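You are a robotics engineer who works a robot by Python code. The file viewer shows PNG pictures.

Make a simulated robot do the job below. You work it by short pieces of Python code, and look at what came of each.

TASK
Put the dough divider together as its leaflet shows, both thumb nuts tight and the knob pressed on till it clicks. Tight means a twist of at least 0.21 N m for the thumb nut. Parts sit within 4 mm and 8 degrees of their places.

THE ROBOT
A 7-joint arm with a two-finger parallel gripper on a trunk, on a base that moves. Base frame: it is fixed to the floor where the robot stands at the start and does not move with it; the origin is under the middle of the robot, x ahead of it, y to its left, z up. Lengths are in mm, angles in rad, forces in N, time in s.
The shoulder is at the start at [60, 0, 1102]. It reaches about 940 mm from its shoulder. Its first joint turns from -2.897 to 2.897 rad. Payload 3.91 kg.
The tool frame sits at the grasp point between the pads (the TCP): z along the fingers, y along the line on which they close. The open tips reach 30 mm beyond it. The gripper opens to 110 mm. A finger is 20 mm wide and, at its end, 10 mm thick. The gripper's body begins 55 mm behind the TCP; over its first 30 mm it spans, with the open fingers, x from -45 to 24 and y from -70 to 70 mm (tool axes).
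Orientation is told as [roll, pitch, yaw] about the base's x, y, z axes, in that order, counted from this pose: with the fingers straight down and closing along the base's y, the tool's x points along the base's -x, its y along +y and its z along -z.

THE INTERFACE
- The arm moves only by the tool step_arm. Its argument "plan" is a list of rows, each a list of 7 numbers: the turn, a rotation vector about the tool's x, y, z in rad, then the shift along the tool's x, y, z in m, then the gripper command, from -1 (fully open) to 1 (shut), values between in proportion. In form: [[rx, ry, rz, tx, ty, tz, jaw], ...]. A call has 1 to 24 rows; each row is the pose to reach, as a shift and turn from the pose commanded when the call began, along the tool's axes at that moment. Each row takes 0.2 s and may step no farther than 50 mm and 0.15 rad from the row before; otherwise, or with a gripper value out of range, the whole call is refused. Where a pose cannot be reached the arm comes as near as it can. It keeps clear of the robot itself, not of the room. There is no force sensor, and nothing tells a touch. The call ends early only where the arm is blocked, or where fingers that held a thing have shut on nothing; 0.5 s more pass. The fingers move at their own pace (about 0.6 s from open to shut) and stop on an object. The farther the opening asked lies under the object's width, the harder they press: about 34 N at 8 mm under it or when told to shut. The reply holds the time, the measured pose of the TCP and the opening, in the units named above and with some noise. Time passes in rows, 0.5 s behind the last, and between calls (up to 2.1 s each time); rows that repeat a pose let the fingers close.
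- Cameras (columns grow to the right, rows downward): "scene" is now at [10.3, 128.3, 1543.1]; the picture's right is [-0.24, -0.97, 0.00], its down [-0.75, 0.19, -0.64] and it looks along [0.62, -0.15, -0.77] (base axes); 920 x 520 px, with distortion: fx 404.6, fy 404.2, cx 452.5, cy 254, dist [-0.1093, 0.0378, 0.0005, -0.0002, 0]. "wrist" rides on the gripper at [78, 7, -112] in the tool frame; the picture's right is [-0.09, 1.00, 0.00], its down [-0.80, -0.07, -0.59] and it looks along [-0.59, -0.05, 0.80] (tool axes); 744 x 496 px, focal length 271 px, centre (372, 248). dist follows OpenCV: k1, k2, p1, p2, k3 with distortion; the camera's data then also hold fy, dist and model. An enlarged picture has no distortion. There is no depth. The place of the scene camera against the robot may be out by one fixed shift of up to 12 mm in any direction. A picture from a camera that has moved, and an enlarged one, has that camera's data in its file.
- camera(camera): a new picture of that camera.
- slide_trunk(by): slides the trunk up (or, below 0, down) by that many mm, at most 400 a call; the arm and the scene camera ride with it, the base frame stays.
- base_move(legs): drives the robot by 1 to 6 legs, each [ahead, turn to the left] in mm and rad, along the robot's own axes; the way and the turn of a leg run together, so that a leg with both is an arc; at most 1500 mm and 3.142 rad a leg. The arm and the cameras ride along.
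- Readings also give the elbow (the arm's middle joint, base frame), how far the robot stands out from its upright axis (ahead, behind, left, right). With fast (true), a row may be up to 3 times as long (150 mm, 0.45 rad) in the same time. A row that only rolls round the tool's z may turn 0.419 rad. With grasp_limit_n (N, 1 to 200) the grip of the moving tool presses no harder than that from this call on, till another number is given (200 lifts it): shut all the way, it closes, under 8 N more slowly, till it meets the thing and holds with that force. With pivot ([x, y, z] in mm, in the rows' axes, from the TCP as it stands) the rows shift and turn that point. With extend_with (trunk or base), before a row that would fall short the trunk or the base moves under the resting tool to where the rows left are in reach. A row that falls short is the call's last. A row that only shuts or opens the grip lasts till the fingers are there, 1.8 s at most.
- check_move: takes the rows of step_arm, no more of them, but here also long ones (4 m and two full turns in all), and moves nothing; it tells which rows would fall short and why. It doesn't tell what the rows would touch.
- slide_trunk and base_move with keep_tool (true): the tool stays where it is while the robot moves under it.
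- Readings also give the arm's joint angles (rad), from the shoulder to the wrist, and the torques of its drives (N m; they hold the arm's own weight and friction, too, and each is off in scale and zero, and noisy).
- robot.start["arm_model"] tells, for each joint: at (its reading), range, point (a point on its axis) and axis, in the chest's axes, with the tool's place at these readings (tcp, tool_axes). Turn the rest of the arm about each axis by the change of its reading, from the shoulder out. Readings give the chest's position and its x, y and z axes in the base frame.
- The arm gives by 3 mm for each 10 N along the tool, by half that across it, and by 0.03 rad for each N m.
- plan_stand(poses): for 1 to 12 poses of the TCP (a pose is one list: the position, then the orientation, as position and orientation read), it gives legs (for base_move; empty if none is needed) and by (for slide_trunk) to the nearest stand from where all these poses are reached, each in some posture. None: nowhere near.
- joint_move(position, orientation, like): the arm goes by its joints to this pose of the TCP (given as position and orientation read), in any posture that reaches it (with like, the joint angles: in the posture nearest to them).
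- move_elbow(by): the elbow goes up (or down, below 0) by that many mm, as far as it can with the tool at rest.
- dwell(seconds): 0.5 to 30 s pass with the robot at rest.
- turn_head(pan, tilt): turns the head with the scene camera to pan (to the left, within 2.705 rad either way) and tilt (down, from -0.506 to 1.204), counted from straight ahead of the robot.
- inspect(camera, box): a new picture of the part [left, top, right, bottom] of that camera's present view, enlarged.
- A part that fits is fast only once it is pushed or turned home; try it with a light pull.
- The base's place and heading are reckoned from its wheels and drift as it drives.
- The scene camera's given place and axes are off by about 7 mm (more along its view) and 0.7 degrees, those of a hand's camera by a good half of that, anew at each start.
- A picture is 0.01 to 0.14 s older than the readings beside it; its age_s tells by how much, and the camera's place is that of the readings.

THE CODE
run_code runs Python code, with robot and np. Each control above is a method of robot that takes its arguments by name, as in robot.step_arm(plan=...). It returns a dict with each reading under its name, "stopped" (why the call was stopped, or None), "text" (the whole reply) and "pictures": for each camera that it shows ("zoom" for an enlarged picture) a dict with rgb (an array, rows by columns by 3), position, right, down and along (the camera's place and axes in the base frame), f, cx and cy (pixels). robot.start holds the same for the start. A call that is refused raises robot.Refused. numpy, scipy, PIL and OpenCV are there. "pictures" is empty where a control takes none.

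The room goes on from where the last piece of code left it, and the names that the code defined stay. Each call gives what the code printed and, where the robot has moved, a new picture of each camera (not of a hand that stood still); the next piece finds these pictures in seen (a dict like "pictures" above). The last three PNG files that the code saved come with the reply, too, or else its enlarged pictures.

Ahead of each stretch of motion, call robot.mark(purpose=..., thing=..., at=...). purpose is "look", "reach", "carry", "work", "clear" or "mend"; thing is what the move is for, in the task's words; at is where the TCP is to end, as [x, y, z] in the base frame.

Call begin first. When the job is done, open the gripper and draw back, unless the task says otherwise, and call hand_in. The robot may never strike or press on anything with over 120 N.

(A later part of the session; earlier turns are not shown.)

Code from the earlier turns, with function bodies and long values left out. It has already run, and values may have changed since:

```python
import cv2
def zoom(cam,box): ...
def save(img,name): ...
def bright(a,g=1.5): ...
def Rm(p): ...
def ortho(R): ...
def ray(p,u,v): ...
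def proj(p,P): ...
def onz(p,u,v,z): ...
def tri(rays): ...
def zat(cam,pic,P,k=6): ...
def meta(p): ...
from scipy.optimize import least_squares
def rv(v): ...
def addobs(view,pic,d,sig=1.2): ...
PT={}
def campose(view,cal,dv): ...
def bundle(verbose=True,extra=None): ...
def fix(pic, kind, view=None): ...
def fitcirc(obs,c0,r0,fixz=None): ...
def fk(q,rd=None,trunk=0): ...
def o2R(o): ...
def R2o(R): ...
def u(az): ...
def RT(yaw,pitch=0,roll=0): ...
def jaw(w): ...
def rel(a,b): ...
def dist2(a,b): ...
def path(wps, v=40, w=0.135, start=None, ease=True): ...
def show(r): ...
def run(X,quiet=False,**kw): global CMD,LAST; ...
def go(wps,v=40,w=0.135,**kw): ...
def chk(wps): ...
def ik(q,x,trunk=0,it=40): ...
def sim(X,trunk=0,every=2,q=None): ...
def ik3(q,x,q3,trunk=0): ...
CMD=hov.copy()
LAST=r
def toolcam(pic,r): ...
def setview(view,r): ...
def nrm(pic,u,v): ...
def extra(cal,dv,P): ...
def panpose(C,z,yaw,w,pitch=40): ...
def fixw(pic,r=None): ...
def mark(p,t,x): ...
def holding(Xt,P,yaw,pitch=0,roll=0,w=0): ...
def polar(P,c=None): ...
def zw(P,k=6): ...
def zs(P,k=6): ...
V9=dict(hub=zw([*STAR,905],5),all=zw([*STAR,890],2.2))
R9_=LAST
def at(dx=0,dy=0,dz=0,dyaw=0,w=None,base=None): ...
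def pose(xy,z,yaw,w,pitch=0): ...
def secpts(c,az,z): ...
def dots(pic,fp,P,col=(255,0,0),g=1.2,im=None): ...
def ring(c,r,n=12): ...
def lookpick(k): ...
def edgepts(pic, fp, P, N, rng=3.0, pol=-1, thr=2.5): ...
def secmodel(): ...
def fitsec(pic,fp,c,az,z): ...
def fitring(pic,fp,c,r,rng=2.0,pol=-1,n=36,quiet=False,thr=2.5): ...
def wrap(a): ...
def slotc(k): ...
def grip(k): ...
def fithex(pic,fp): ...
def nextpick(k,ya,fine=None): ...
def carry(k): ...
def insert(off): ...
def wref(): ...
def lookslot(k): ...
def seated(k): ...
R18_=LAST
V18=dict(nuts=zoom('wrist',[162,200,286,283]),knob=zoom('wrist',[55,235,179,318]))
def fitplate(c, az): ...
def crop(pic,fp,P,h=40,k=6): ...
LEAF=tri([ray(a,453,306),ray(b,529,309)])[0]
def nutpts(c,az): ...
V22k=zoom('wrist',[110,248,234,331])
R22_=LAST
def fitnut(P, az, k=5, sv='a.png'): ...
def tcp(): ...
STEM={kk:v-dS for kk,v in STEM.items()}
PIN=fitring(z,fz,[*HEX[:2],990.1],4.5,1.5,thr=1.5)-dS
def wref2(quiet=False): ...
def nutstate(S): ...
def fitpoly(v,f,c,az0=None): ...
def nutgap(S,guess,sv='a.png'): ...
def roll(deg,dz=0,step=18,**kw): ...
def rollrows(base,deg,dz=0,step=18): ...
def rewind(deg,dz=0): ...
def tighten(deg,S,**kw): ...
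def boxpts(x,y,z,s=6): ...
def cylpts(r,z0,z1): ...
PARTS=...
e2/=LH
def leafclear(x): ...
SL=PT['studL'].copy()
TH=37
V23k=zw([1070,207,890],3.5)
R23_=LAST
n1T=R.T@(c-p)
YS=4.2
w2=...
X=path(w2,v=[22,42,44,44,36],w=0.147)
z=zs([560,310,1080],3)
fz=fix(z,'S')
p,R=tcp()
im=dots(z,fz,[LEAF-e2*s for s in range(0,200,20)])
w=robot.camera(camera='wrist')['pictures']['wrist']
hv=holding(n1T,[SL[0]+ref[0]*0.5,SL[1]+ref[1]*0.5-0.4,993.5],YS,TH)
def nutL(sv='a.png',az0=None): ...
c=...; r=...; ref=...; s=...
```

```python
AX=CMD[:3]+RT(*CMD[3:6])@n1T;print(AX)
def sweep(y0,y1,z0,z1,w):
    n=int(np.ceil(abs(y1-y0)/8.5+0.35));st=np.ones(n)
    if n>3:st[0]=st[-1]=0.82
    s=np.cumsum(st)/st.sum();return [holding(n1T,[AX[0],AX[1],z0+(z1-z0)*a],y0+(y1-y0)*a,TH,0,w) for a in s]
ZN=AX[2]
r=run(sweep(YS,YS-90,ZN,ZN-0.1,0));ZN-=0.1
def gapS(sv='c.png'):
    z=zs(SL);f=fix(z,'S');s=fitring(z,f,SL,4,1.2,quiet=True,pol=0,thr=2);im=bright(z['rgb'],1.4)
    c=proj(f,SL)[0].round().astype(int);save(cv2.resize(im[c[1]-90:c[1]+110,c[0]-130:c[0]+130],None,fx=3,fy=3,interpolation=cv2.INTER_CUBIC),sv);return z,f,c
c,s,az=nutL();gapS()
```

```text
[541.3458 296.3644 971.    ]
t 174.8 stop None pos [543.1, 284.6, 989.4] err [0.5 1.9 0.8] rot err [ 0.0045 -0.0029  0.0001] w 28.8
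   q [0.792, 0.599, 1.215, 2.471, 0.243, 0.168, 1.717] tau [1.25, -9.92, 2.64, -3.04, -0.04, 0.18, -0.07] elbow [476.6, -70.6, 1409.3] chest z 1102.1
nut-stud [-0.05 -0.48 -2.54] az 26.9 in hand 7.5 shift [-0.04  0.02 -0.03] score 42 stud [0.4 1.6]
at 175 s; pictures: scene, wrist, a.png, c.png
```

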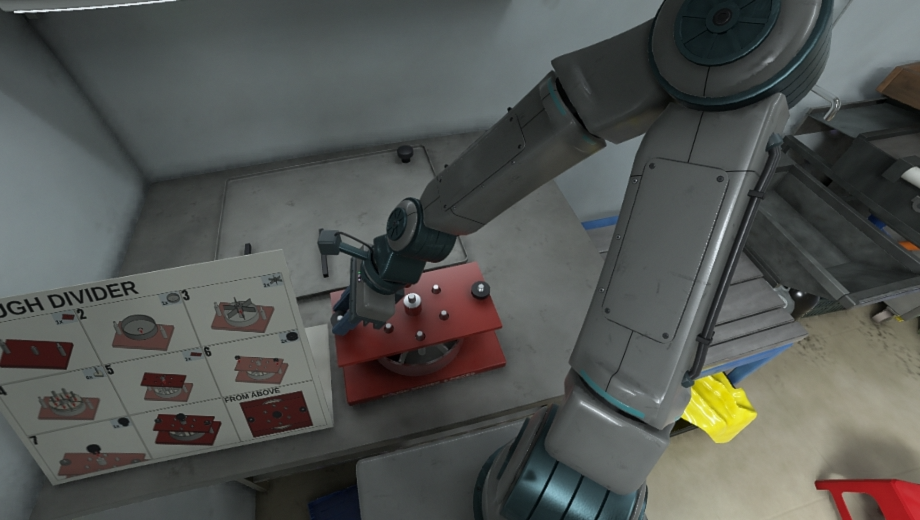

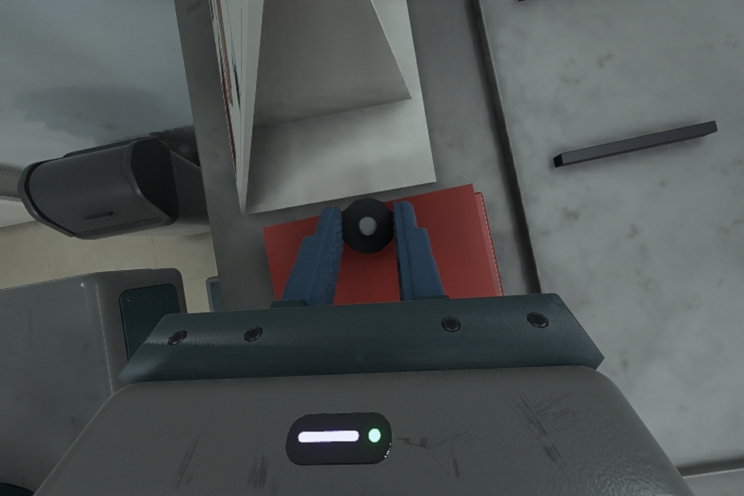

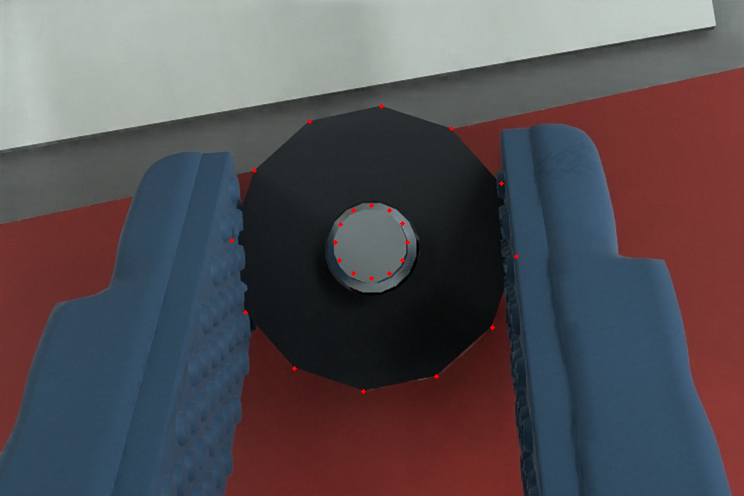

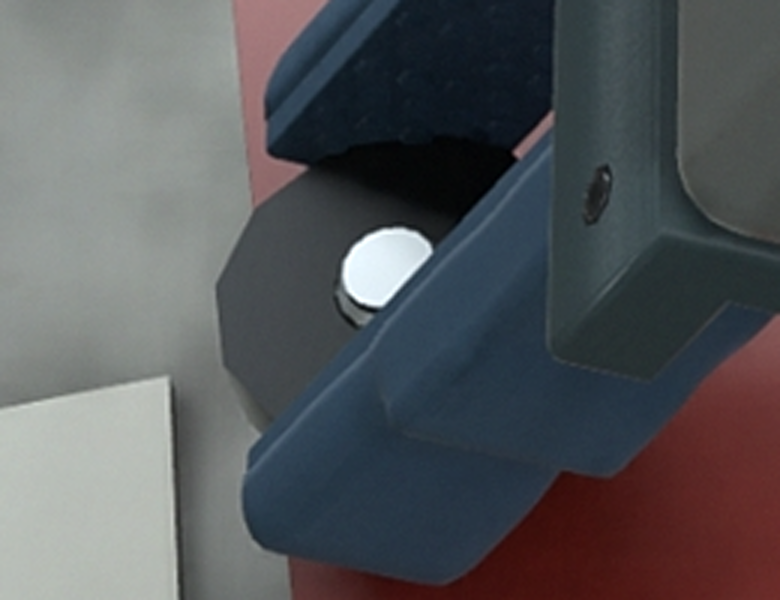

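```python
AX[:2]=[541.5,297.0];NS=1
def zn(n):return 967.3+max(4.5-0.375*n,0)
def back(base):
    X=[at(w=42,base=base)]+sweep(base[3],YS,zn(NS),zn(NS),42);return X+[at(w=0,base=X[-1])]
def gapS(guess,az0,sv='c.png'):
    z=zs(SL);f=fix(z,'S');sc,x=fitpoly(z,f,SL+[0,0,guess-7],az0)
    d=np.mean([fitring(z,f,STEM[k_],4,1.5,quiet=True,thr=1.5)-STEM[k_] for k_ in ('pA','pD')],0);s=SL+d
    o=f['position'];dd=np.r_[x[:2],s[2]+guess-7]-o;t=((s-o)[:2]@dd[:2])/(dd[:2]@dd[:2]);n=o+t*dd
    c=proj(f,SL)[0].round().astype(int);im=cv2.resize(bright(z['rgb'],1.6)[c[1]-90:c[1]+110,c[0]-130:c[0]+130],None,fx=3,fy=3,interpolation=cv2.INTER_CUBIC)
    for q in proj(f,np.vstack([nutpts(n,x[2]),ring(s,4)])):cv2.circle(im,tuple(((q-c+[130,90])*3).astype(int).tolist()),2,(255,0,0),-1)
    save(im,sv);print('scene gap',round(n[2]-s[2]+7,2),'score',sc);return n[2]-s[2]+7
run(back(CMD));c,s,az=nutL();gapS(4.1,az)
for i in range(3):
    X=sweep(YS,YS-90,zn(NS),zn(NS+1),0);NS+=1;r=run(X+back(X[-1]))
    c,s,az=nutL();gapS(4.5-.375*NS,az)
    if not 28<r['width']<30.2:break
```

```text
t 178.8 stop None pos [554.4, 298.0, 988.1] err [-0.8 -0.3 -1. ] rot err [ 0.0037  0.0035 -0.0033] w 28.8
   q [0.363, 0.939, 1.124, 1.871, -0.353, 1.293, 1.042] tau [-0.07, -17.22, 6.49, -4.01, 0.57, 0.31, -0.08] elbow [587.8, 6.2, 1315.1] chest z 1101.5
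nut-stud [-0.07 -0.1  -3.85] az 26.9 in hand 7.7 shift [ 0.1  -0.07  0.07] score 39 stud [-0.9 -0.3]
scene gap 4.17 score 33
t 185.3 stop None pos [554.9, 298.2, 987.7] err [-0.3 -0.1 -1. ] rot err [-0.0018  0.0021  0.0039] w 28.8
   q [0.36, 0.942, 1.124, 1.869, -0.358, 1.299, 1.044] tau [0.08, -18.29, 7.2, -4.37, 1.12, 0.47, 0.01] elbow [587.6, 11.1, 1313.9] chest z 1101.7
nut-stud [-0.1  -0.1  -4.26] az 29.4 in hand 10.1 shift [ 0.46 -0.1   0.35] score 39 stud [-0.8 -0.4]
scene gap 3.84 score 31
t 191.7 stop None pos [554.4, 298.2, 988.6] err [-0.8 -0.1  0.3] rot err [-0.001   0.0022  0.0043] w 29.0
   q [0.361, 0.942, 1.129, 1.869, -0.361, 1.302, 1.047] tau [-0.21, -16.38, 5.67, -3.78, 0.41, 0.08, -0.05] elbow [591.7, 8.1, 1312.2] chest z 1101.3
nut-stud [ 0.03  0.11 -3.36] az 29.6 in hand 10.1 shift [-0.   0.1 -0. ] score 22 stud [-0.9 -0.3]
scene gap 3.46 score 24
t 198.2 stop None pos [554.2, 298.1, 988.8] err [-1.  -0.2  0.8] rot err [-0.004  -0.0001 -0.0033] w 28.9
   q [0.368, 0.956, 1.141, 1.871, -0.377, 1.302, 1.066] tau [0.32, -17.58, 6.52, -3.75, 0.59, 0.24, -0.01] elbow [588.7, 5.3, 1309.2] chest z 1102.0
nut-stud [ 0.07  0.07 -3.19] az 28.5 in hand 9.6 shift [ 0.12 -0.07  0.09] score 41 stud [-1.3 -0.5]
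scene gap 3.1 score 24
at 198 s; pictures: scene, wrist, a.png, c.png
```

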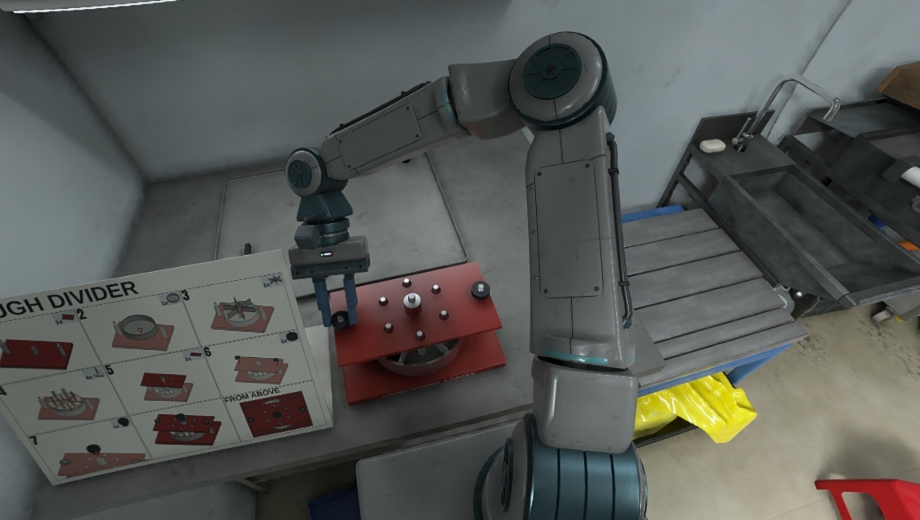

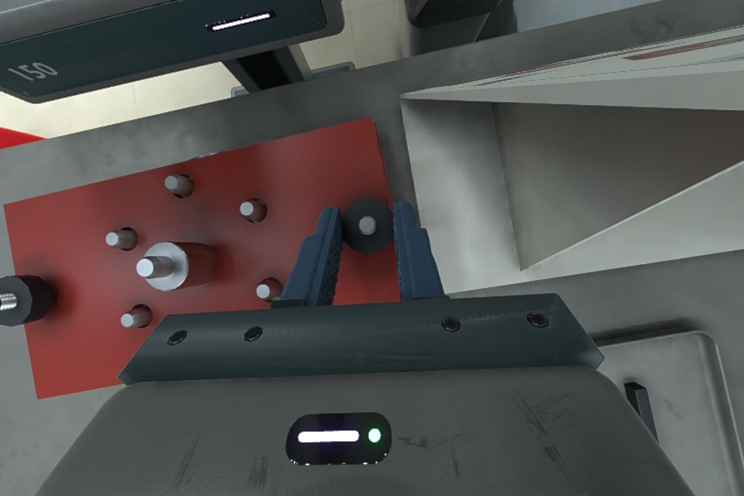

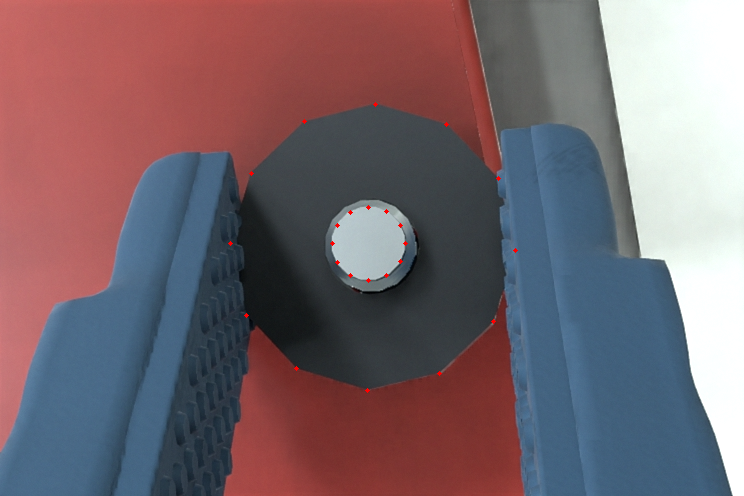

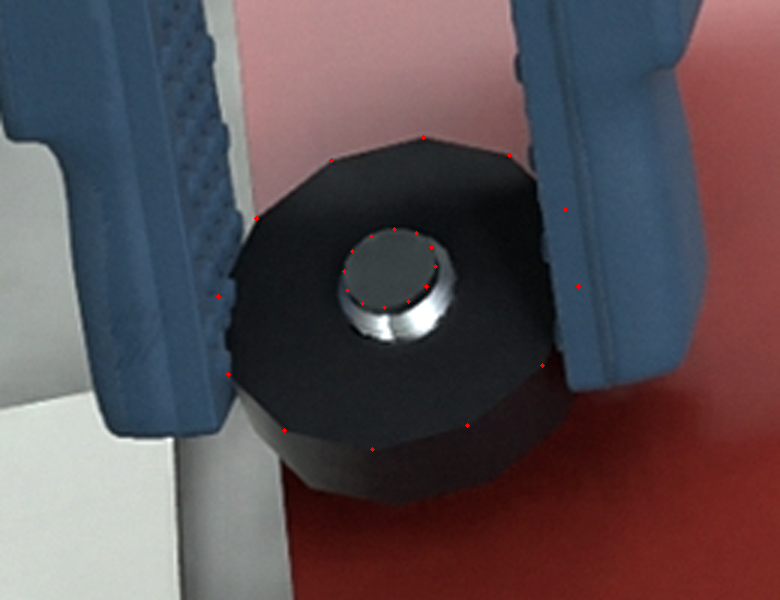

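```python
for i in range(7):
    X=sweep(YS,YS-90,zn(NS),zn(NS+1),0);NS+=1;r=run(X+back(X[-1]))
    c,s,az=nutL();g_=gapS(4.5-.375*NS,az)
    if not 28<r['width']<30.2 or abs(g_-(4.6-.375*NS))>0.45:break
print(NS)
```

```text
t 204.2 stop None pos [554.3, 298.9, 987.3] err [-0.9  0.6 -0.3] rot err [ 0.0048  0.0006 -0.0009] w 29.3
   q [0.365, 0.949, 1.133, 1.874, -0.368, 1.293, 1.052] tau [-0.06, -17.14, 6.16, -4.02, 0.62, 0.32, -0.03] elbow [586.7, 7.0, 1308.3] chest z 1102.1
nut-stud [-0.05 -0.01 -4.69] az 0.3 in hand 10.9 shift [-0.25 -0.03 -0.19] score 38 stud [-0.6  0.6]
scene gap 2.7 score 26
t 210.2 stop None pos [554.6, 299.0, 987.7] err [-0.6  0.7  0.5] rot err [0.0032 0.0005 0.0003] w 28.8
   q [0.37, 0.958, 1.143, 1.873, -0.379, 1.299, 1.063] tau [-0.24, -17.11, 6.09, -3.94, 0.63, 0.35, -0.05] elbow [591.6, 5.6, 1309.5] chest z 1102.4
nut-stud [ 0.05  0.12 -4.29] az 26.4 in hand 7.1 shift [-0.07  0.07 -0.05] score 27 stud [-0.6  0.6]
scene gap 2.33 score 30
t 216.3 stop None pos [554.3, 297.7, 986.7] err [-0.9 -0.6 -0.1] rot err [0.0024 0.0004 0.0019] w 28.7
   q [0.367, 0.958, 1.138, 1.873, -0.375, 1.297, 1.056] tau [0.84, -18.05, 6.59, -3.5, 0.55, 0.08, -0.03] elbow [591.6, 5.6, 1309.5] chest z 1102.3
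nut-stud [-0.01 -0.02 -5.29] az 28.2 in hand 8.8 shift [ 0.09 -0.07  0.07] score 37 stud [-1.  -0.8]
scene gap 1.9 score 28
t 222.4 stop None pos [554.6, 297.7, 986.2] err [-0.6 -0.6 -0.3] rot err [0.0032 0.0005 0.0013] w 29.1
   q [0.37, 0.962, 1.143, 1.873, -0.38, 1.297, 1.059] tau [0.04, -17.15, 6.43, -3.78, 0.64, 0.35, 0.03] elbow [591.6, 3.2, 1304.6] chest z 1101.6
nut-stud [-0.03 -0.06 -5.79] az 0.0 in hand 10.6 shift [ 0.36 -0.05  0.27] score 40 stud [-1.1 -0.7]
scene gap 1.56 score 25
t 228.3 stop None pos [556.0, 298.6, 985.9] err [ 0.8  0.3 -0.2] rot err [0.0037 0.0035 0.0007] w 29.6
   q [0.374, 0.969, 1.148, 1.871, -0.384, 1.3, 1.066] tau [0.04, -17.85, 6.16, -3.54, 0.65, 0.26, 0.05] elbow [596.0, 0.1, 1302.4] chest z 1101.7
nut-stud [-0.01 -0.02 -6.05] az 0.8 in hand 11.4 shift [ 0.07 -0.04  0.05] score 39 stud [0.6 0.2]
scene gap 1.16 score 25
t 234.9 stop None pos [555.8, 298.7, 985.5] err [ 0.6  0.4 -0.2] rot err [-0.      0.0002  0.0007] w 28.8
   q [0.374, 0.974, 1.154, 1.873, -0.394, 1.302, 1.079] tau [-0.42, -18.92, 7.39, -4.14, 1.09, 0.49, -0.06] elbow [593.5, 0.9, 1302.7] chest z 1102.1
nut-stud [-0.03 -0.03 -6.49] az 28.2 in hand 9.0 shift [-0.03 -0.09 -0.02] score 35 stud [0.6 0.2]
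scene gap 0.86 score 27
t 241.3 stop None pos [556.1, 298.7, 986.3] err [0.9 0.4 1. ] rot err [0.0024 0.0004 0.0019] w 29.1
   q [0.374, 0.969, 1.154, 1.871, -0.391, 1.304, 1.072] tau [-0.19, -16.35, 5.3, -3.55, 0.38, 0.05, -0.05] elbow [594.2, 1.5, 1306.0] chest z 1101.4
nut-stud [ 0.1   0.18 -5.69] az 29.7 in hand 10.3 shift [0.08 0.13 0.06] score 24 stud [0.6 0.2]
scene gap 0.47 score 31
11
at 241 s; pictures: scene, wrist, a.png, c.png
```

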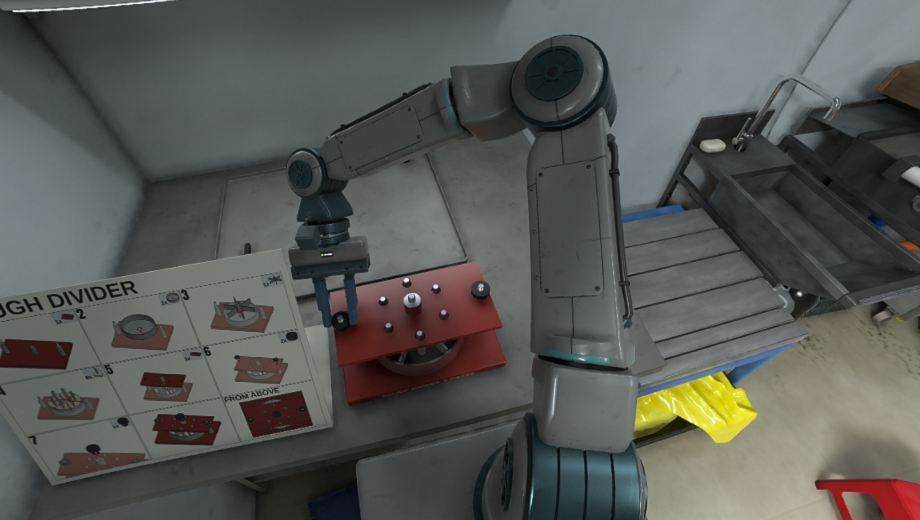

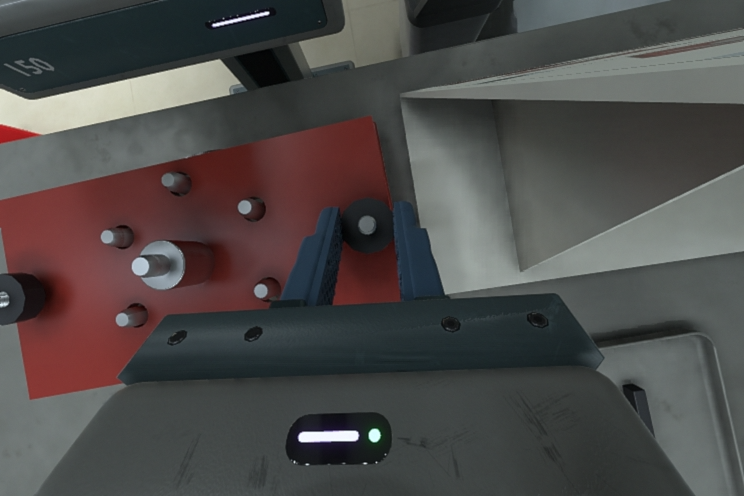

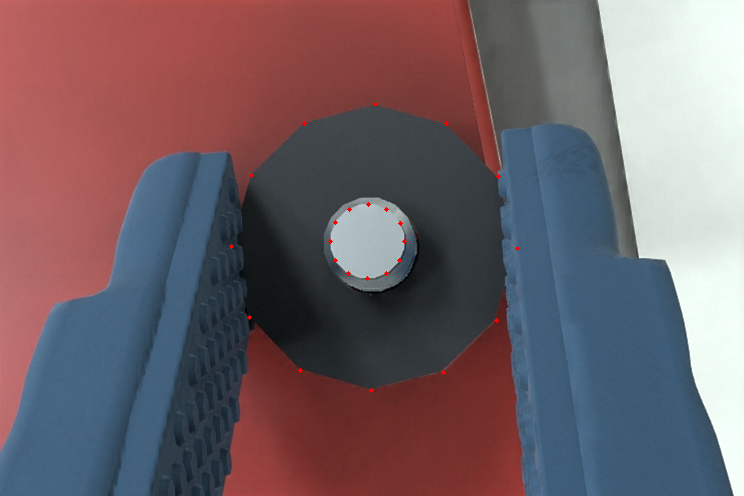

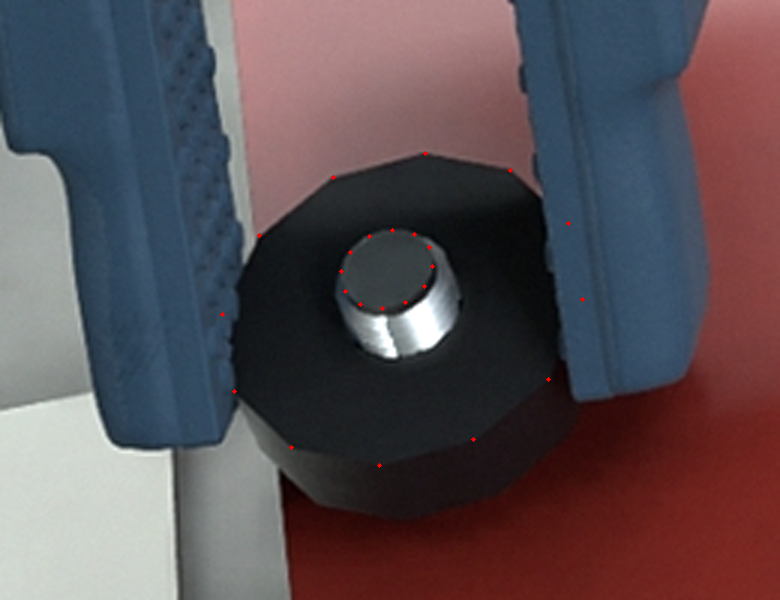

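```python
X=sweep(YS,YS-90,zn(NS),zn(NS+1),0);NS+=1;r=run(X+back(X[-1]))
c,s,az=nutL();gapS(0.1,az)
for deg in (18,7,6,6):
    r=run(sweep(CMD[3],CMD[3]-deg,zn(NS),zn(NS),0));c,s,az=nutL()
    if r['joint torques'][6]>0.30 or r['width']>29.9:break
```

```text
t 247.2 stop None pos [555.7, 298.9, 985.6] err [0.5 0.6 0.6] rot err [ 0.0037  0.0035 -0.0013] w 29.2
   q [0.377, 0.983, 1.162, 1.873, -0.4, 1.307, 1.08] tau [0.42, -17.5, 6.83, -3.78, 0.62, 0.2, -0.02] elbow [594.4, 2.0, 1302.8] chest z 1102.3
nut-stud [ 0.07  0.11 -6.35] az 29.8 in hand 10.5 shift [-0.27  0.02 -0.21] score 31 stud [0.7 0.5]
scene gap 0.06 score 29
t 248.2 stop None pos [554.1, 295.3, 985.0] err [-0.8  1.3  0. ] rot err [ 0.0011 -0.0021  0.0097] w 29.1
   q [0.48, 0.932, 1.161, 1.963, -0.312, 1.121, 1.236] tau [1.52, -17.14, 6.02, -4.27, 0.64, -0.29, 0.3] elbow [580.1, -29.9, 1314.5] chest z 1102.0
nut-stud [ 0.05  0.03 -7.02] az 12.2 in hand 10.4 shift [-0.27  0.01 -0.2 ] score 33 stud [-0.6  0.9]
t 248.9 stop None pos [553.5, 292.9, 985.7] err [-0.9  0.5  0.7] rot err [0.0023 0.0015 0.0168] w 29.1
   q [0.518, 0.906, 1.157, 2.005, -0.272, 1.04, 1.286] tau [0.92, -16.8, 5.85, -3.17, 0.99, 0.02, 0.4] elbow [573.3, -39.0, 1324.2] chest z 1102.0
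nut-stud [ 0.1   0.01 -6.26] az 5.5 in hand 10.3 shift [-0.25 -0.02 -0.19] score 35 stud [-0.9  0.1]
at 249 s; pictures: scene, wrist, c.png, a.png
```

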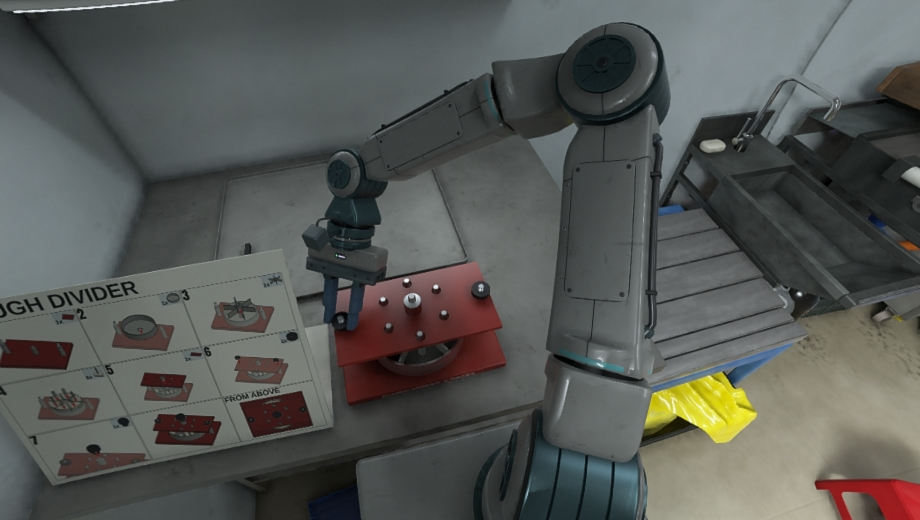

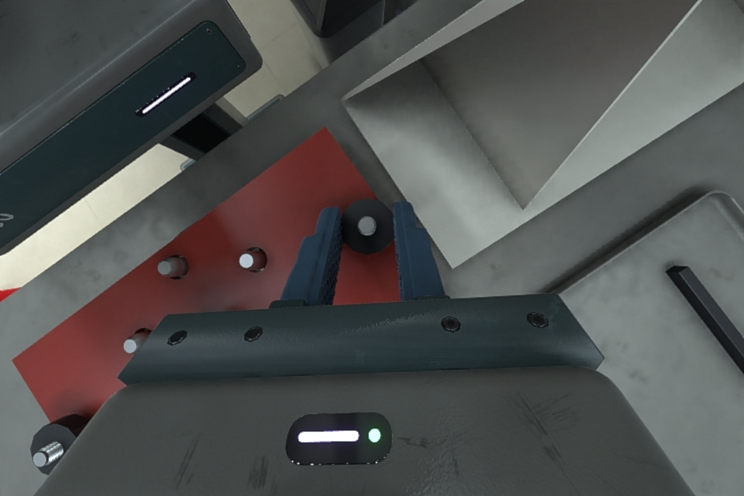

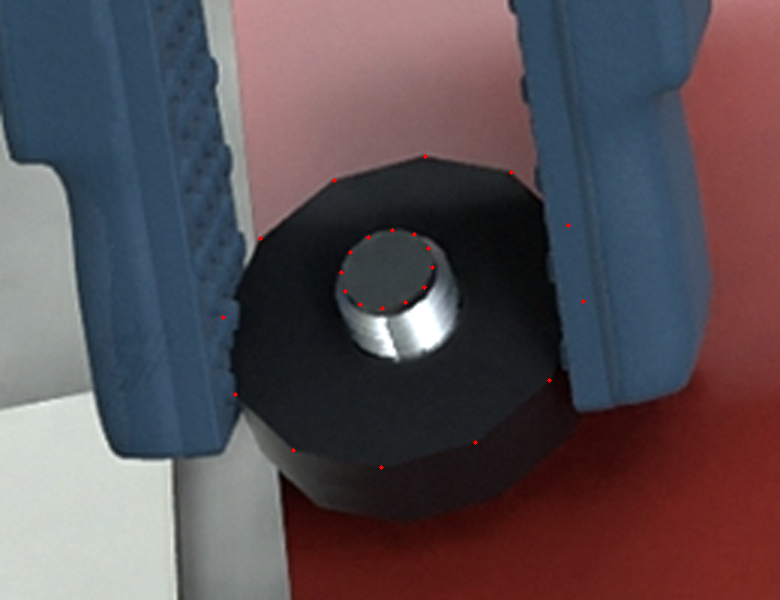

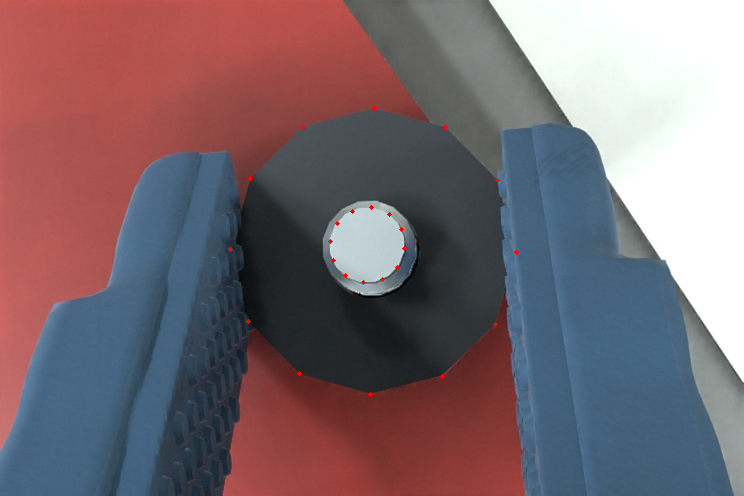

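```python
f23=fixw(V23k,R23_);f22=fixw(V22k,R22_);f9=fixw(V9['knob'],R9_);f18=fixw(V18['knob'],R18_)
print('upper',fitcirc([(f23,[(224,200),(345,71),(262,104),(440,114)]),(f22,[(106,285),(200,420),(280,460)]),(f9,[(133,250),(480,438),(300,395)]),(f18,[(148,245),(410,408),(250,369)])],[1070,207,900],21))
print('lower',fitcirc([(f23,[(360,341),(477,220),(440,310)]),(f22,[(330,105),(480,133),(625,300),(230,131)]),(f9,[(285,113),(612,305),(470,155)]),(f18,[(320,125),(559,280),(470,172)])],[1070,207,885],21))
print('neck',fitcirc([(f22,[(480,49),(628,155),(560,72)]),(f9,[(420,58),(590,165),(520,88)]),(f18,[(460,87),(584,172),(530,107)])],[1070,207,863],11,863.5))
```

```text
upper (array([1076.7676,  208.4874,  897.8812,   20.3717]), np.float64(0.9463481342958779))
lower (array([1076.8826,  208.2809,  883.0929,   20.4175]), np.float64(0.8007222211177876))
neck (array([1076.737 ,  208.3575,  863.    ,   11.7675]), np.float64(0.5225979923344575))
at 249 s; pictures: none, as the robot has not moved
```

```python
KN=np.array([1076.8,208.4]);KT=np.array([0,0,22.]);KP=-32
a=at(w=42);b=at(26,-12,28,w=42)
wps=[b,[690,255,1040,-10,12,0,58],holding(KT,[930,220,1000],7,-24,0,60),holding(KT,[KN[0]-18,KN[1],950],12.4,KP,0,60),holding(KT,[*KN,920],12.4,KP,0,60)]
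X=[a]+list(path(wps,v=[20,40,42,42,22],start=a));print(len(X),[leafclear(x_)[0] for x_ in X[:10]]);sim(X,every=5)
chk(wps+[holding(KT,[*KN,890.5],12.4,KP,0,60)])
assert min(leafclear(x_)[0] for x_ in X)>14
mark('clear','thumb nut',b);run(X[:3],quiet=True,grasp_limit_n=200);mark('reach','knob',holding(KT,[*KN,890.5],12.4,KP));run(X[3:])
def knobpts(c):return np.vstack([ring(np.array(c)+[0,0,34.4],20.3,24),ring(np.array(c)+[0,0,19.6],20.3,24),ring(c,11.7,16)])
v=zw([*KN,885],4);save(dots(v,fixw(v),knobpts([*KN,863.5]),g=1.6),'a.png')
save(bright(zs([565,185,955],4.2)['rgb'],1.2),'b.png')
```

```text
19 [18.0, 22.0, 33.0, 51.0, 61.0, 66.0, 71.0, 83.0, 101.0, 127.0]
[554. 292. 985. -21.  37.   0.  42.] [ 0.52  0.9   1.15  2.01 -0.27  1.04  1.29] el [ 571.  -40. 1325.] wr [ 670.  248. 1149.]
[ 649.  263. 1036.  -14.   22.    0.   54.] [ 0.53  0.8   1.15  1.79 -0.42  1.23  1.19] el [ 547.  -32. 1357.] wr [ 722.  244. 1226.]
[ 825.  232. 1032.    1.  -12.    0.   60.] [ 0.44  0.81  1.    1.59 -0.92  1.03  0.98] el [ 557.  -13. 1349.] wr [ 782.  231. 1233.]
[1019.  208.  988.   12.  -31.    0.   60.] [ 0.35  1.14  0.92  1.07 -1.17  0.81  0.61] el [ 625.    2. 1239.] wr [ 916.  187. 1164.]
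[1065.  206.  939.   12.  -32.    0.   60.] [ 0.26  1.33  0.93  0.76 -1.16  0.82  0.43] el [ 646.   33. 1170.] wr [ 959.  182. 1113.]
every row is in reach
t 253.7 stop None pos [1064.3, 206.5, 939.6] err [-1.1  0.6  0.9] rot err [-0.0018  0.0001 -0.0005] w 60.3
   q [0.255, 1.318, 0.913, 0.782, -1.141, 0.806, 0.433] tau [0.38, -29.05, 4.64, -5.01, -0.25, -0.57, 0.01] elbow [645.7, 32.3, 1172.5] chest z 1101.9
at 254 s; pictures: scene, wrist, a.png, b.png
```

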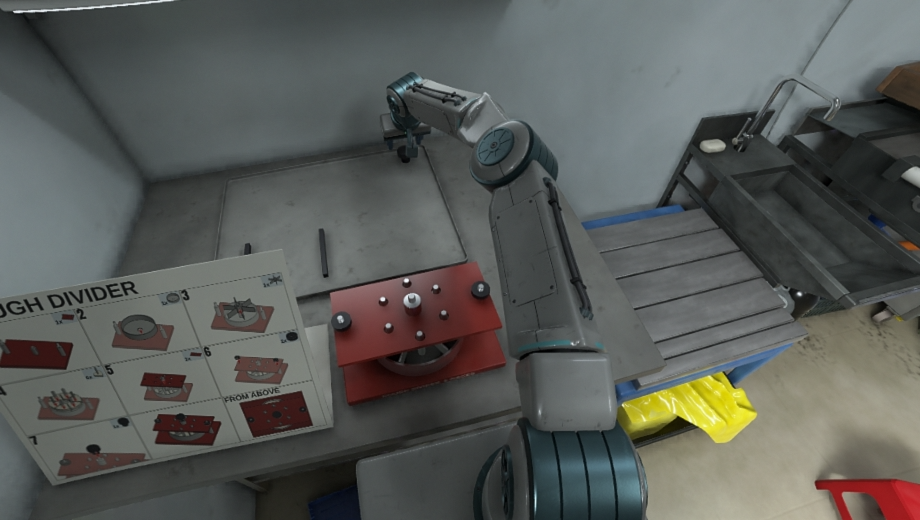

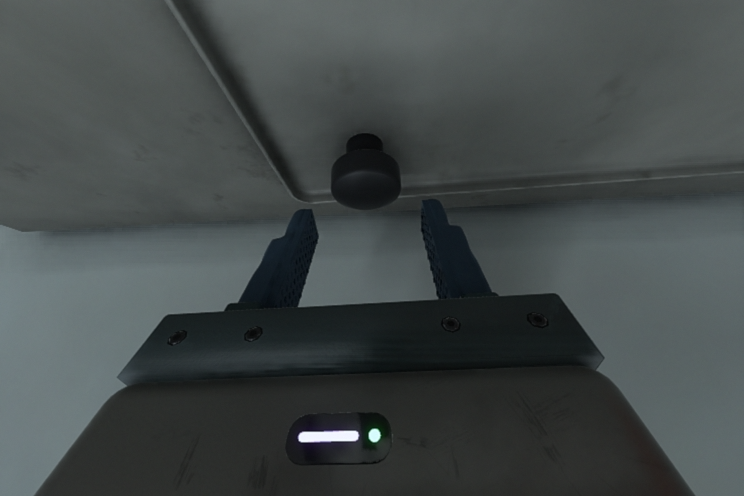

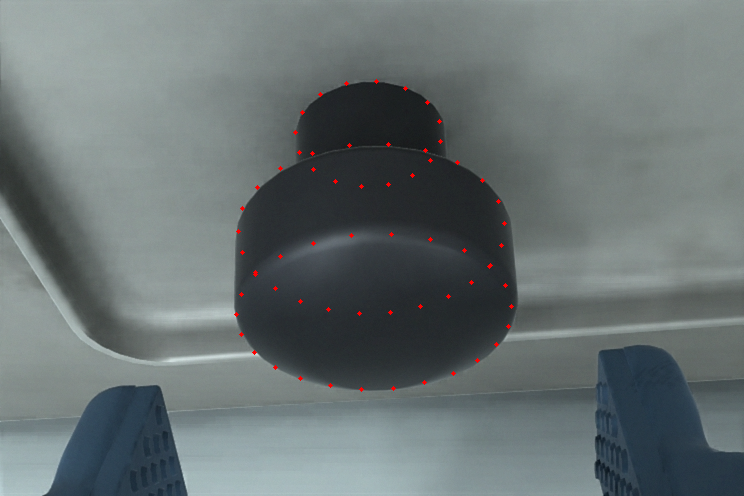

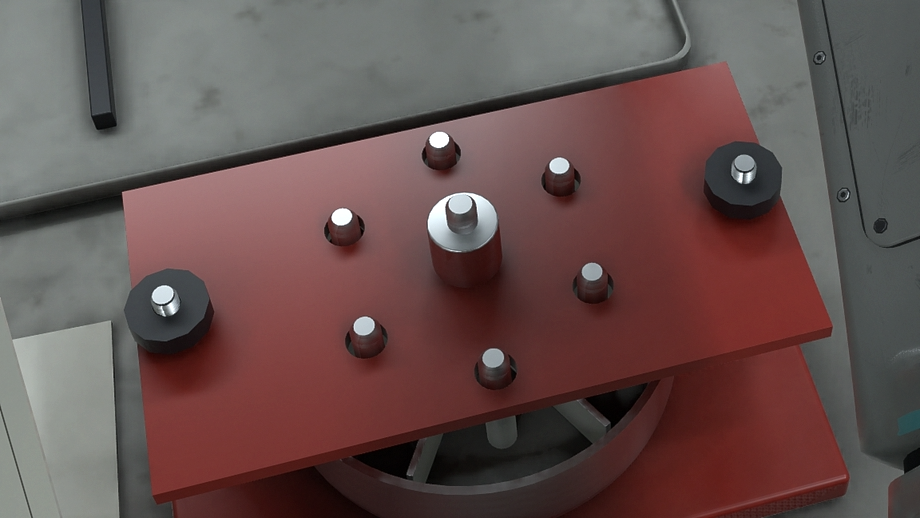

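```python
z=zs([565,185,970],5);fz=fix(z,'S');dS=np.mean([fitring(z,fz,PT[k_],4,1.5)-PT[k_] for k_ in ('studR','studL')],0)
STEM={k_:fitring(z,fz,P,4,1.5,quiet=True,thr=1.5)-dS for k_,P in STEM.items()};print(PIN);PIN=fitring(z,fz,PIN,4.5,1.0,pol=0,thr=1.5)-dS;print(PIN)
g=holding(KT,[KN[0]+.3,KN[1]-.3,890.3],12.4,KP,0,60)
r=run(list(path([g],v=11))+[at(w=0,base=g)])
def fitknob(c,sv='a.png',zsig=0.05,arcs=((0,11.7,-80,80),(19.6,20.3,45,85),(19.6,20.3,-85,-45),(34.4,20.3,100,260))):
    v=zw(np.array(c)+[0,0,15],4);f=fixw(v);c=np.array(c,float);c0=c.copy();d=f['position']-c;a0=np.degrees(np.arctan2(d[1],d[0]))
    O=np.array([np.r_[0,0,h]+r_*u(a0+a) for h,r_,p_,q_ in arcs for a in np.arange(p_,q_+1,8)]);N=O*[1,1,0];N/=np.linalg.norm(N,axis=1)[:,None]
    for it in range(3):
        P=c+O;e=edgepts(v,f,P,N,2.5 if it==0 else 1.2,1,1.5);ok=~np.isnan(e);V=P-f['position']
        J=np.c_[N[:,:2],-(V[:,:2]*N[:,:2]).sum(1)/V[:,2]];Wt=1/np.linalg.norm(J,axis=1)
        s=least_squares(lambda x:np.r_[((J@x-e)*Wt)[ok],(c[2]+x[2]-c0[2])*0.1/zsig],np.zeros(3),loss='soft_l1',f_scale=0.1);c+=s.x
    save(dots(v,f,knobpts(c),g=1.6),sv);print('knob',c.round(2),'n',ok.sum(),'mad',np.median(np.abs(s.fun)).round(2));return c
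c=fitknob([*KN,863.5]);fitknob([*KN,863.5],'b.png',zsig=2);p,R=tcp();kT=R.T@(c-p);print(kT);RK=R.copy()
```

```text
ring [588.44  71.67 974.33] r 4.0 n 36 mad 0.05
ring [541.78 297.3  974.33] r 4.03 n 36 mad 0.05
[564.9935 184.11   990.1   ]
ring [565.47 184.32 990.1 ] r 4.76 n 35 mad 0.12
[565.1434 184.3353 990.1   ]
t 255.7 stop None pos [1065.4, 206.0, 908.7] err [-0.3  0.4 -0.3] rot err [-0.0018  0.0001 -0.0005] w 40.0
   q [0.244, 1.356, 0.883, 0.775, -1.148, 0.764, 0.447] tau [0.49, -28.55, 4.69, -5.04, -0.12, -0.5, 0.0] elbow [647.9, 35.4, 1157.9] chest z 1101.9
knob [1076.96  208.25  863.48] n 42 mad 0.07
knob [1077.03  208.24  863.43] n 44 mad 0.07
[13.9581 -0.2025 44.5906]
at 256 s; pictures: scene, wrist, a.png, b.png
```

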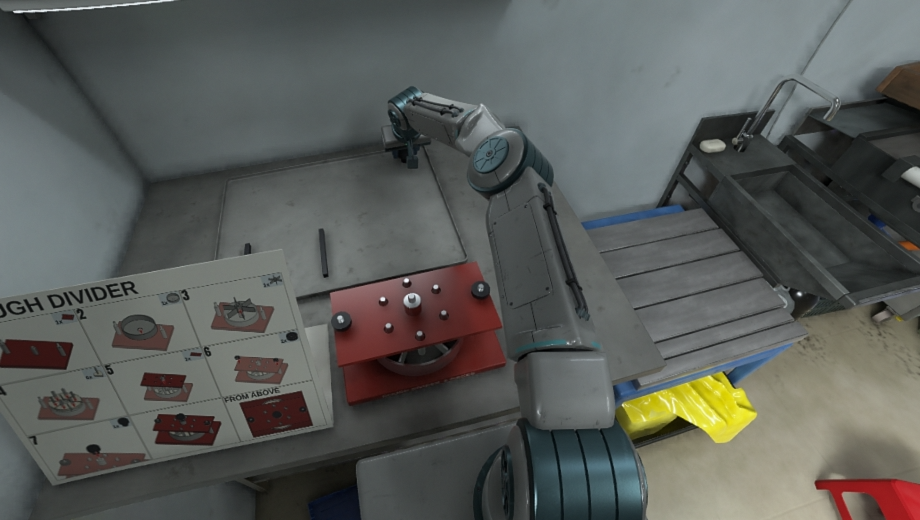

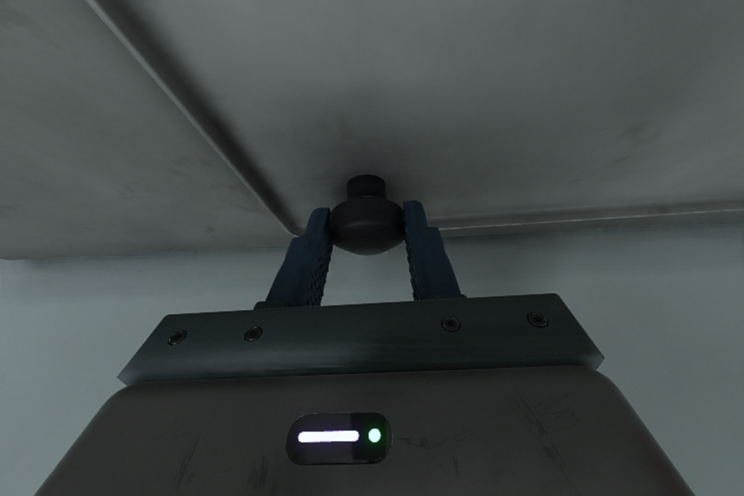

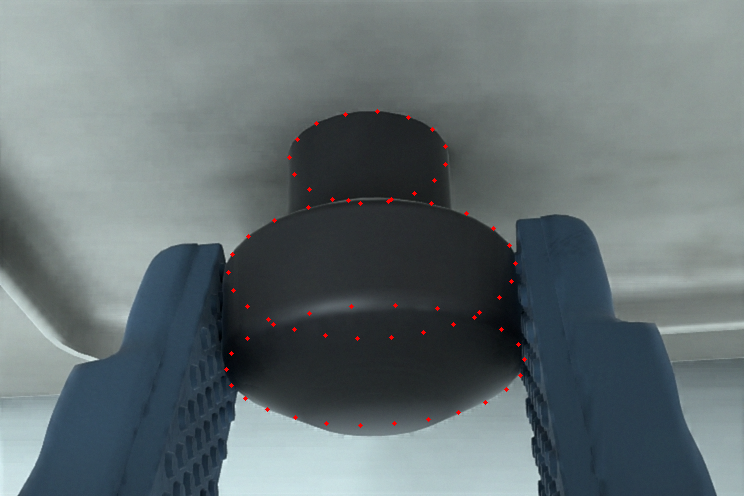

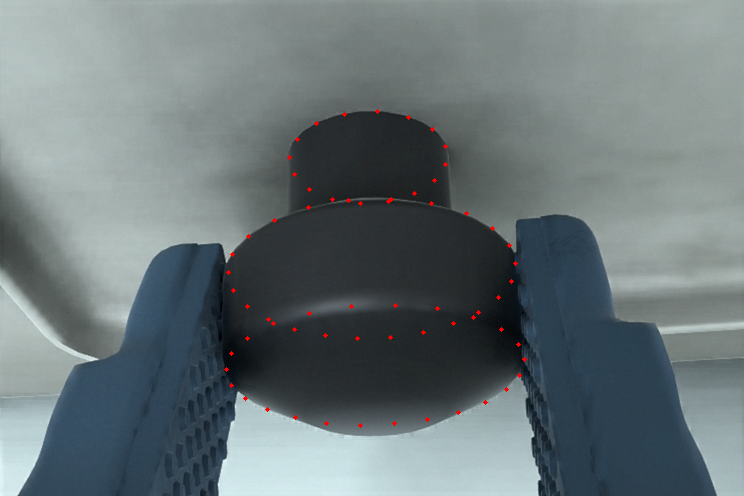

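```python
YK=115
wps=[at(dz=35),holding(kT,[980,203,975],25,KP),holding(kT,[700,190,1025],92,KP),holding(kT,[PIN[0]+8,PIN[1],1020],YK-1,KP),holding(kT,[PIN[0],PIN[1]-.2,995.5],YK,KP)]
X=path(wps,v=[20,40,42,34,12]);print(len(X));sim(X,every=6);chk(wps)
mark('carry','knob',wps[-1]);r=run(X)
p,R=tcp();c=fitknob(p+R@kT,zsig=0.05,arcs=((19.6,20.3,45,85),(19.6,20.3,-85,-45),(34.4,20.3,100,150),(34.4,20.3,210,260),(0,11.7,-80,80)));print(p+R@kT)
ref=wref2();print('offset',c-ref-PIN)
v=zw(PIN,5);f=fixw(v);im=dots(v,f,knobpts(c),g=1.4);dots(v,f,np.vstack([ring(PIN+ref,4.5),ring(PIN+ref-[0,0,12.2],13.6,24)]),(0,255,0),im=im);save(im,'b.png')
z=zs(PIN+[0,0,10]);fz=fix(z,'S');im=dots(z,fz,knobpts(c-ref),g=1.4);dots(z,fz,np.vstack([ring(PIN-[0,0,12.2],13.6,24)]+[ring(P,4,6) for P in STEM.values()]),(0,255,0),im=im);save(im,'c.png')
```

```text
21
[1066.  206.  920.   12.  -32.    0.    0.] [ 0.25  1.35  0.89  0.76 -1.14  0.78  0.43] el [ 647.   36. 1163.] wr [ 960.  182. 1093.]
[ 916.  194. 1037.   36.  -32.    0.    0.] [ 0.67  0.97  1.13  1.54 -1.05  0.69  0.26] el [ 570.  -89. 1305.] wr [ 828.  131. 1211.]
[ 750.  181. 1068.   81.  -32.    0.    0.] [ 1.05  1.1   1.58  1.91 -0.86  0.92 -0.5 ] el [ 516. -203. 1275.] wr [ 732.   74. 1242.]
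[ 573.  173. 1058.  115.  -32.    0.    0.] [ 1.2   1.22  1.79  2.28 -0.76  1.1  -0.83] el [ 485. -251. 1240.] wr [ 618.   75. 1232.]
[ 570.  173. 1041.  115.  -32.    0.    0.] [ 1.2   1.24  1.75  2.31 -0.8   1.07 -0.83] el [ 488. -252. 1234.] wr [ 616.   75. 1215.]
every row is in reach
t 260.4 stop None pos [568.7, 171.9, 1040.5] err [-1.2 -1.5 -0.2] rot err [-0.0006  0.0025  0.0035] w 40.0
   q [1.192, 1.257, 1.766, 2.309, -0.812, 1.087, -0.81] tau [0.81, -14.93, 7.71, -2.81, 0.37, -0.49, -0.03] elbow [491.4, -252.8, 1224.7] chest z 1102.3
knob [563.83 182.52 995.27] n 39 mad 0.07
[563.749  182.6277 995.2938]
code67:15: RuntimeWarning: All-NaN slice encountered
  if np.sum(np.abs(e-np.nanmedian(e))<0.1)>=22:rows.append((kk,P,c))
refs ['pA', 'pE', 'pB', 'pF', 'pC'] shift [-0.84 -0.44 -0.48] max res 0.07
offset [-0.465  -1.3769  5.6433]
at 260 s; pictures: scene, wrist, a.png, b.png, c.png
```

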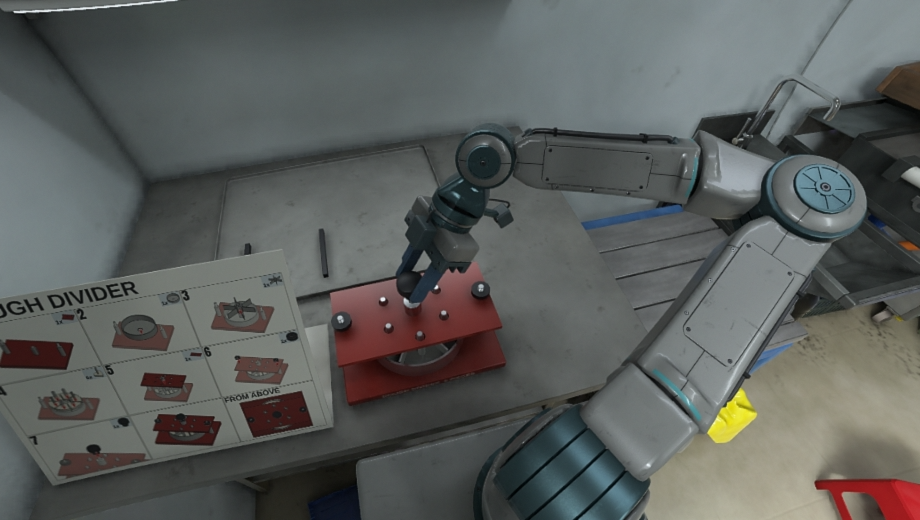

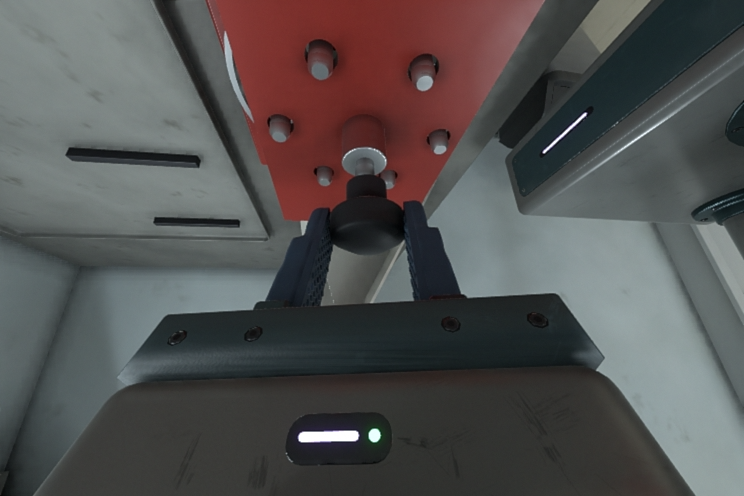

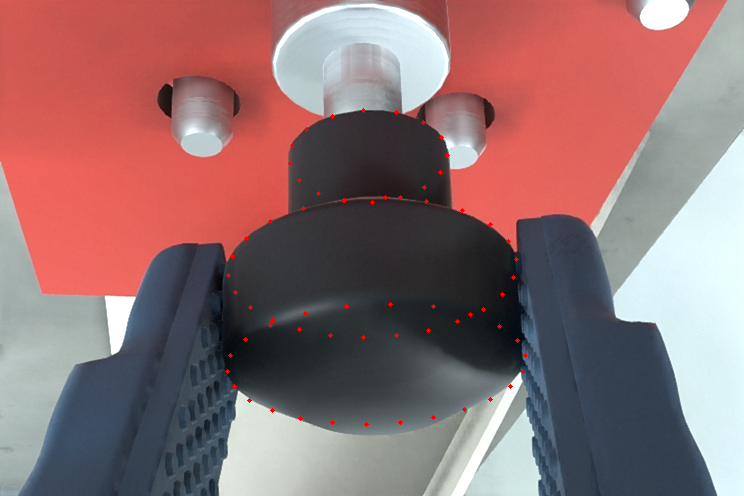

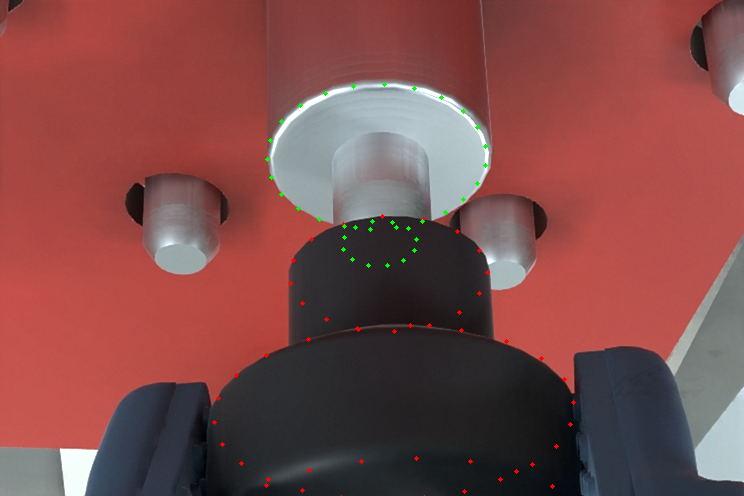

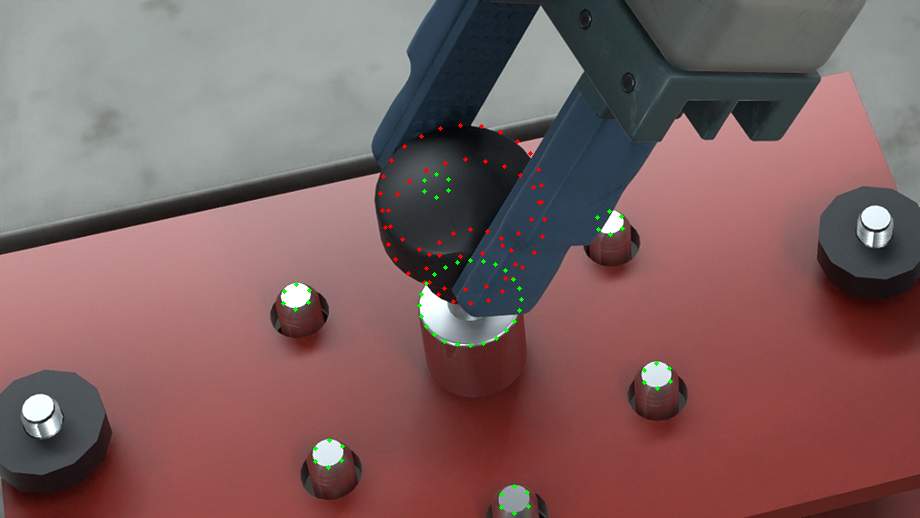

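```python
mark('work','knob',at(0.4,1.1,-18))
def knobstate():
    p,R=tcp();c=fitknob(p+R@kT,'b.png',zsig=1.0,arcs=((19.6,20.3,45,85),(19.6,20.3,-85,-45),(34.4,20.3,100,150),(34.4,20.3,210,260),(0,11.7,-80,80)))
    ref=wref2();o=c-ref-PIN;print('offset',o[:2].round(2),'gap to boss',round(o[2]+12.2,2),'slip',(c-p-R@kT).round(2))
    v=zw(PIN-[0,0,5],6);save(bright(v['rgb'],1.2),'a.png');return o
r=go([at(0.4,1.15,-2.5),at(0.4,1.15,-11)],v=3);o=knobstate()
```

```text
t 261.5 stop None pos [570.2, 173.8, 1030.9] err [-0.1 -0.7  1.2] rot err [-0.001   0.0033  0.001 ] w 40.0
   q [1.185, 1.262, 1.737, 2.316, -0.836, 1.066, -0.81] tau [-0.04, -14.12, 7.11, -2.62, 0.37, -0.5, -0.06] elbow [496.3, -254.3, 1219.9] chest z 1102.2
knob [565.32 184.54 985.59] n 39 mad 0.07
refs ['pE', 'pB', 'pF', 'pC'] shift [0.21 0.34 0.5 ] max res 0.11
offset [-0.03 -0.13] gap to boss 7.2 slip [ 0.07  0.02 -0.1 ]
at 262 s; pictures: scene, wrist, b.png, a.png
```

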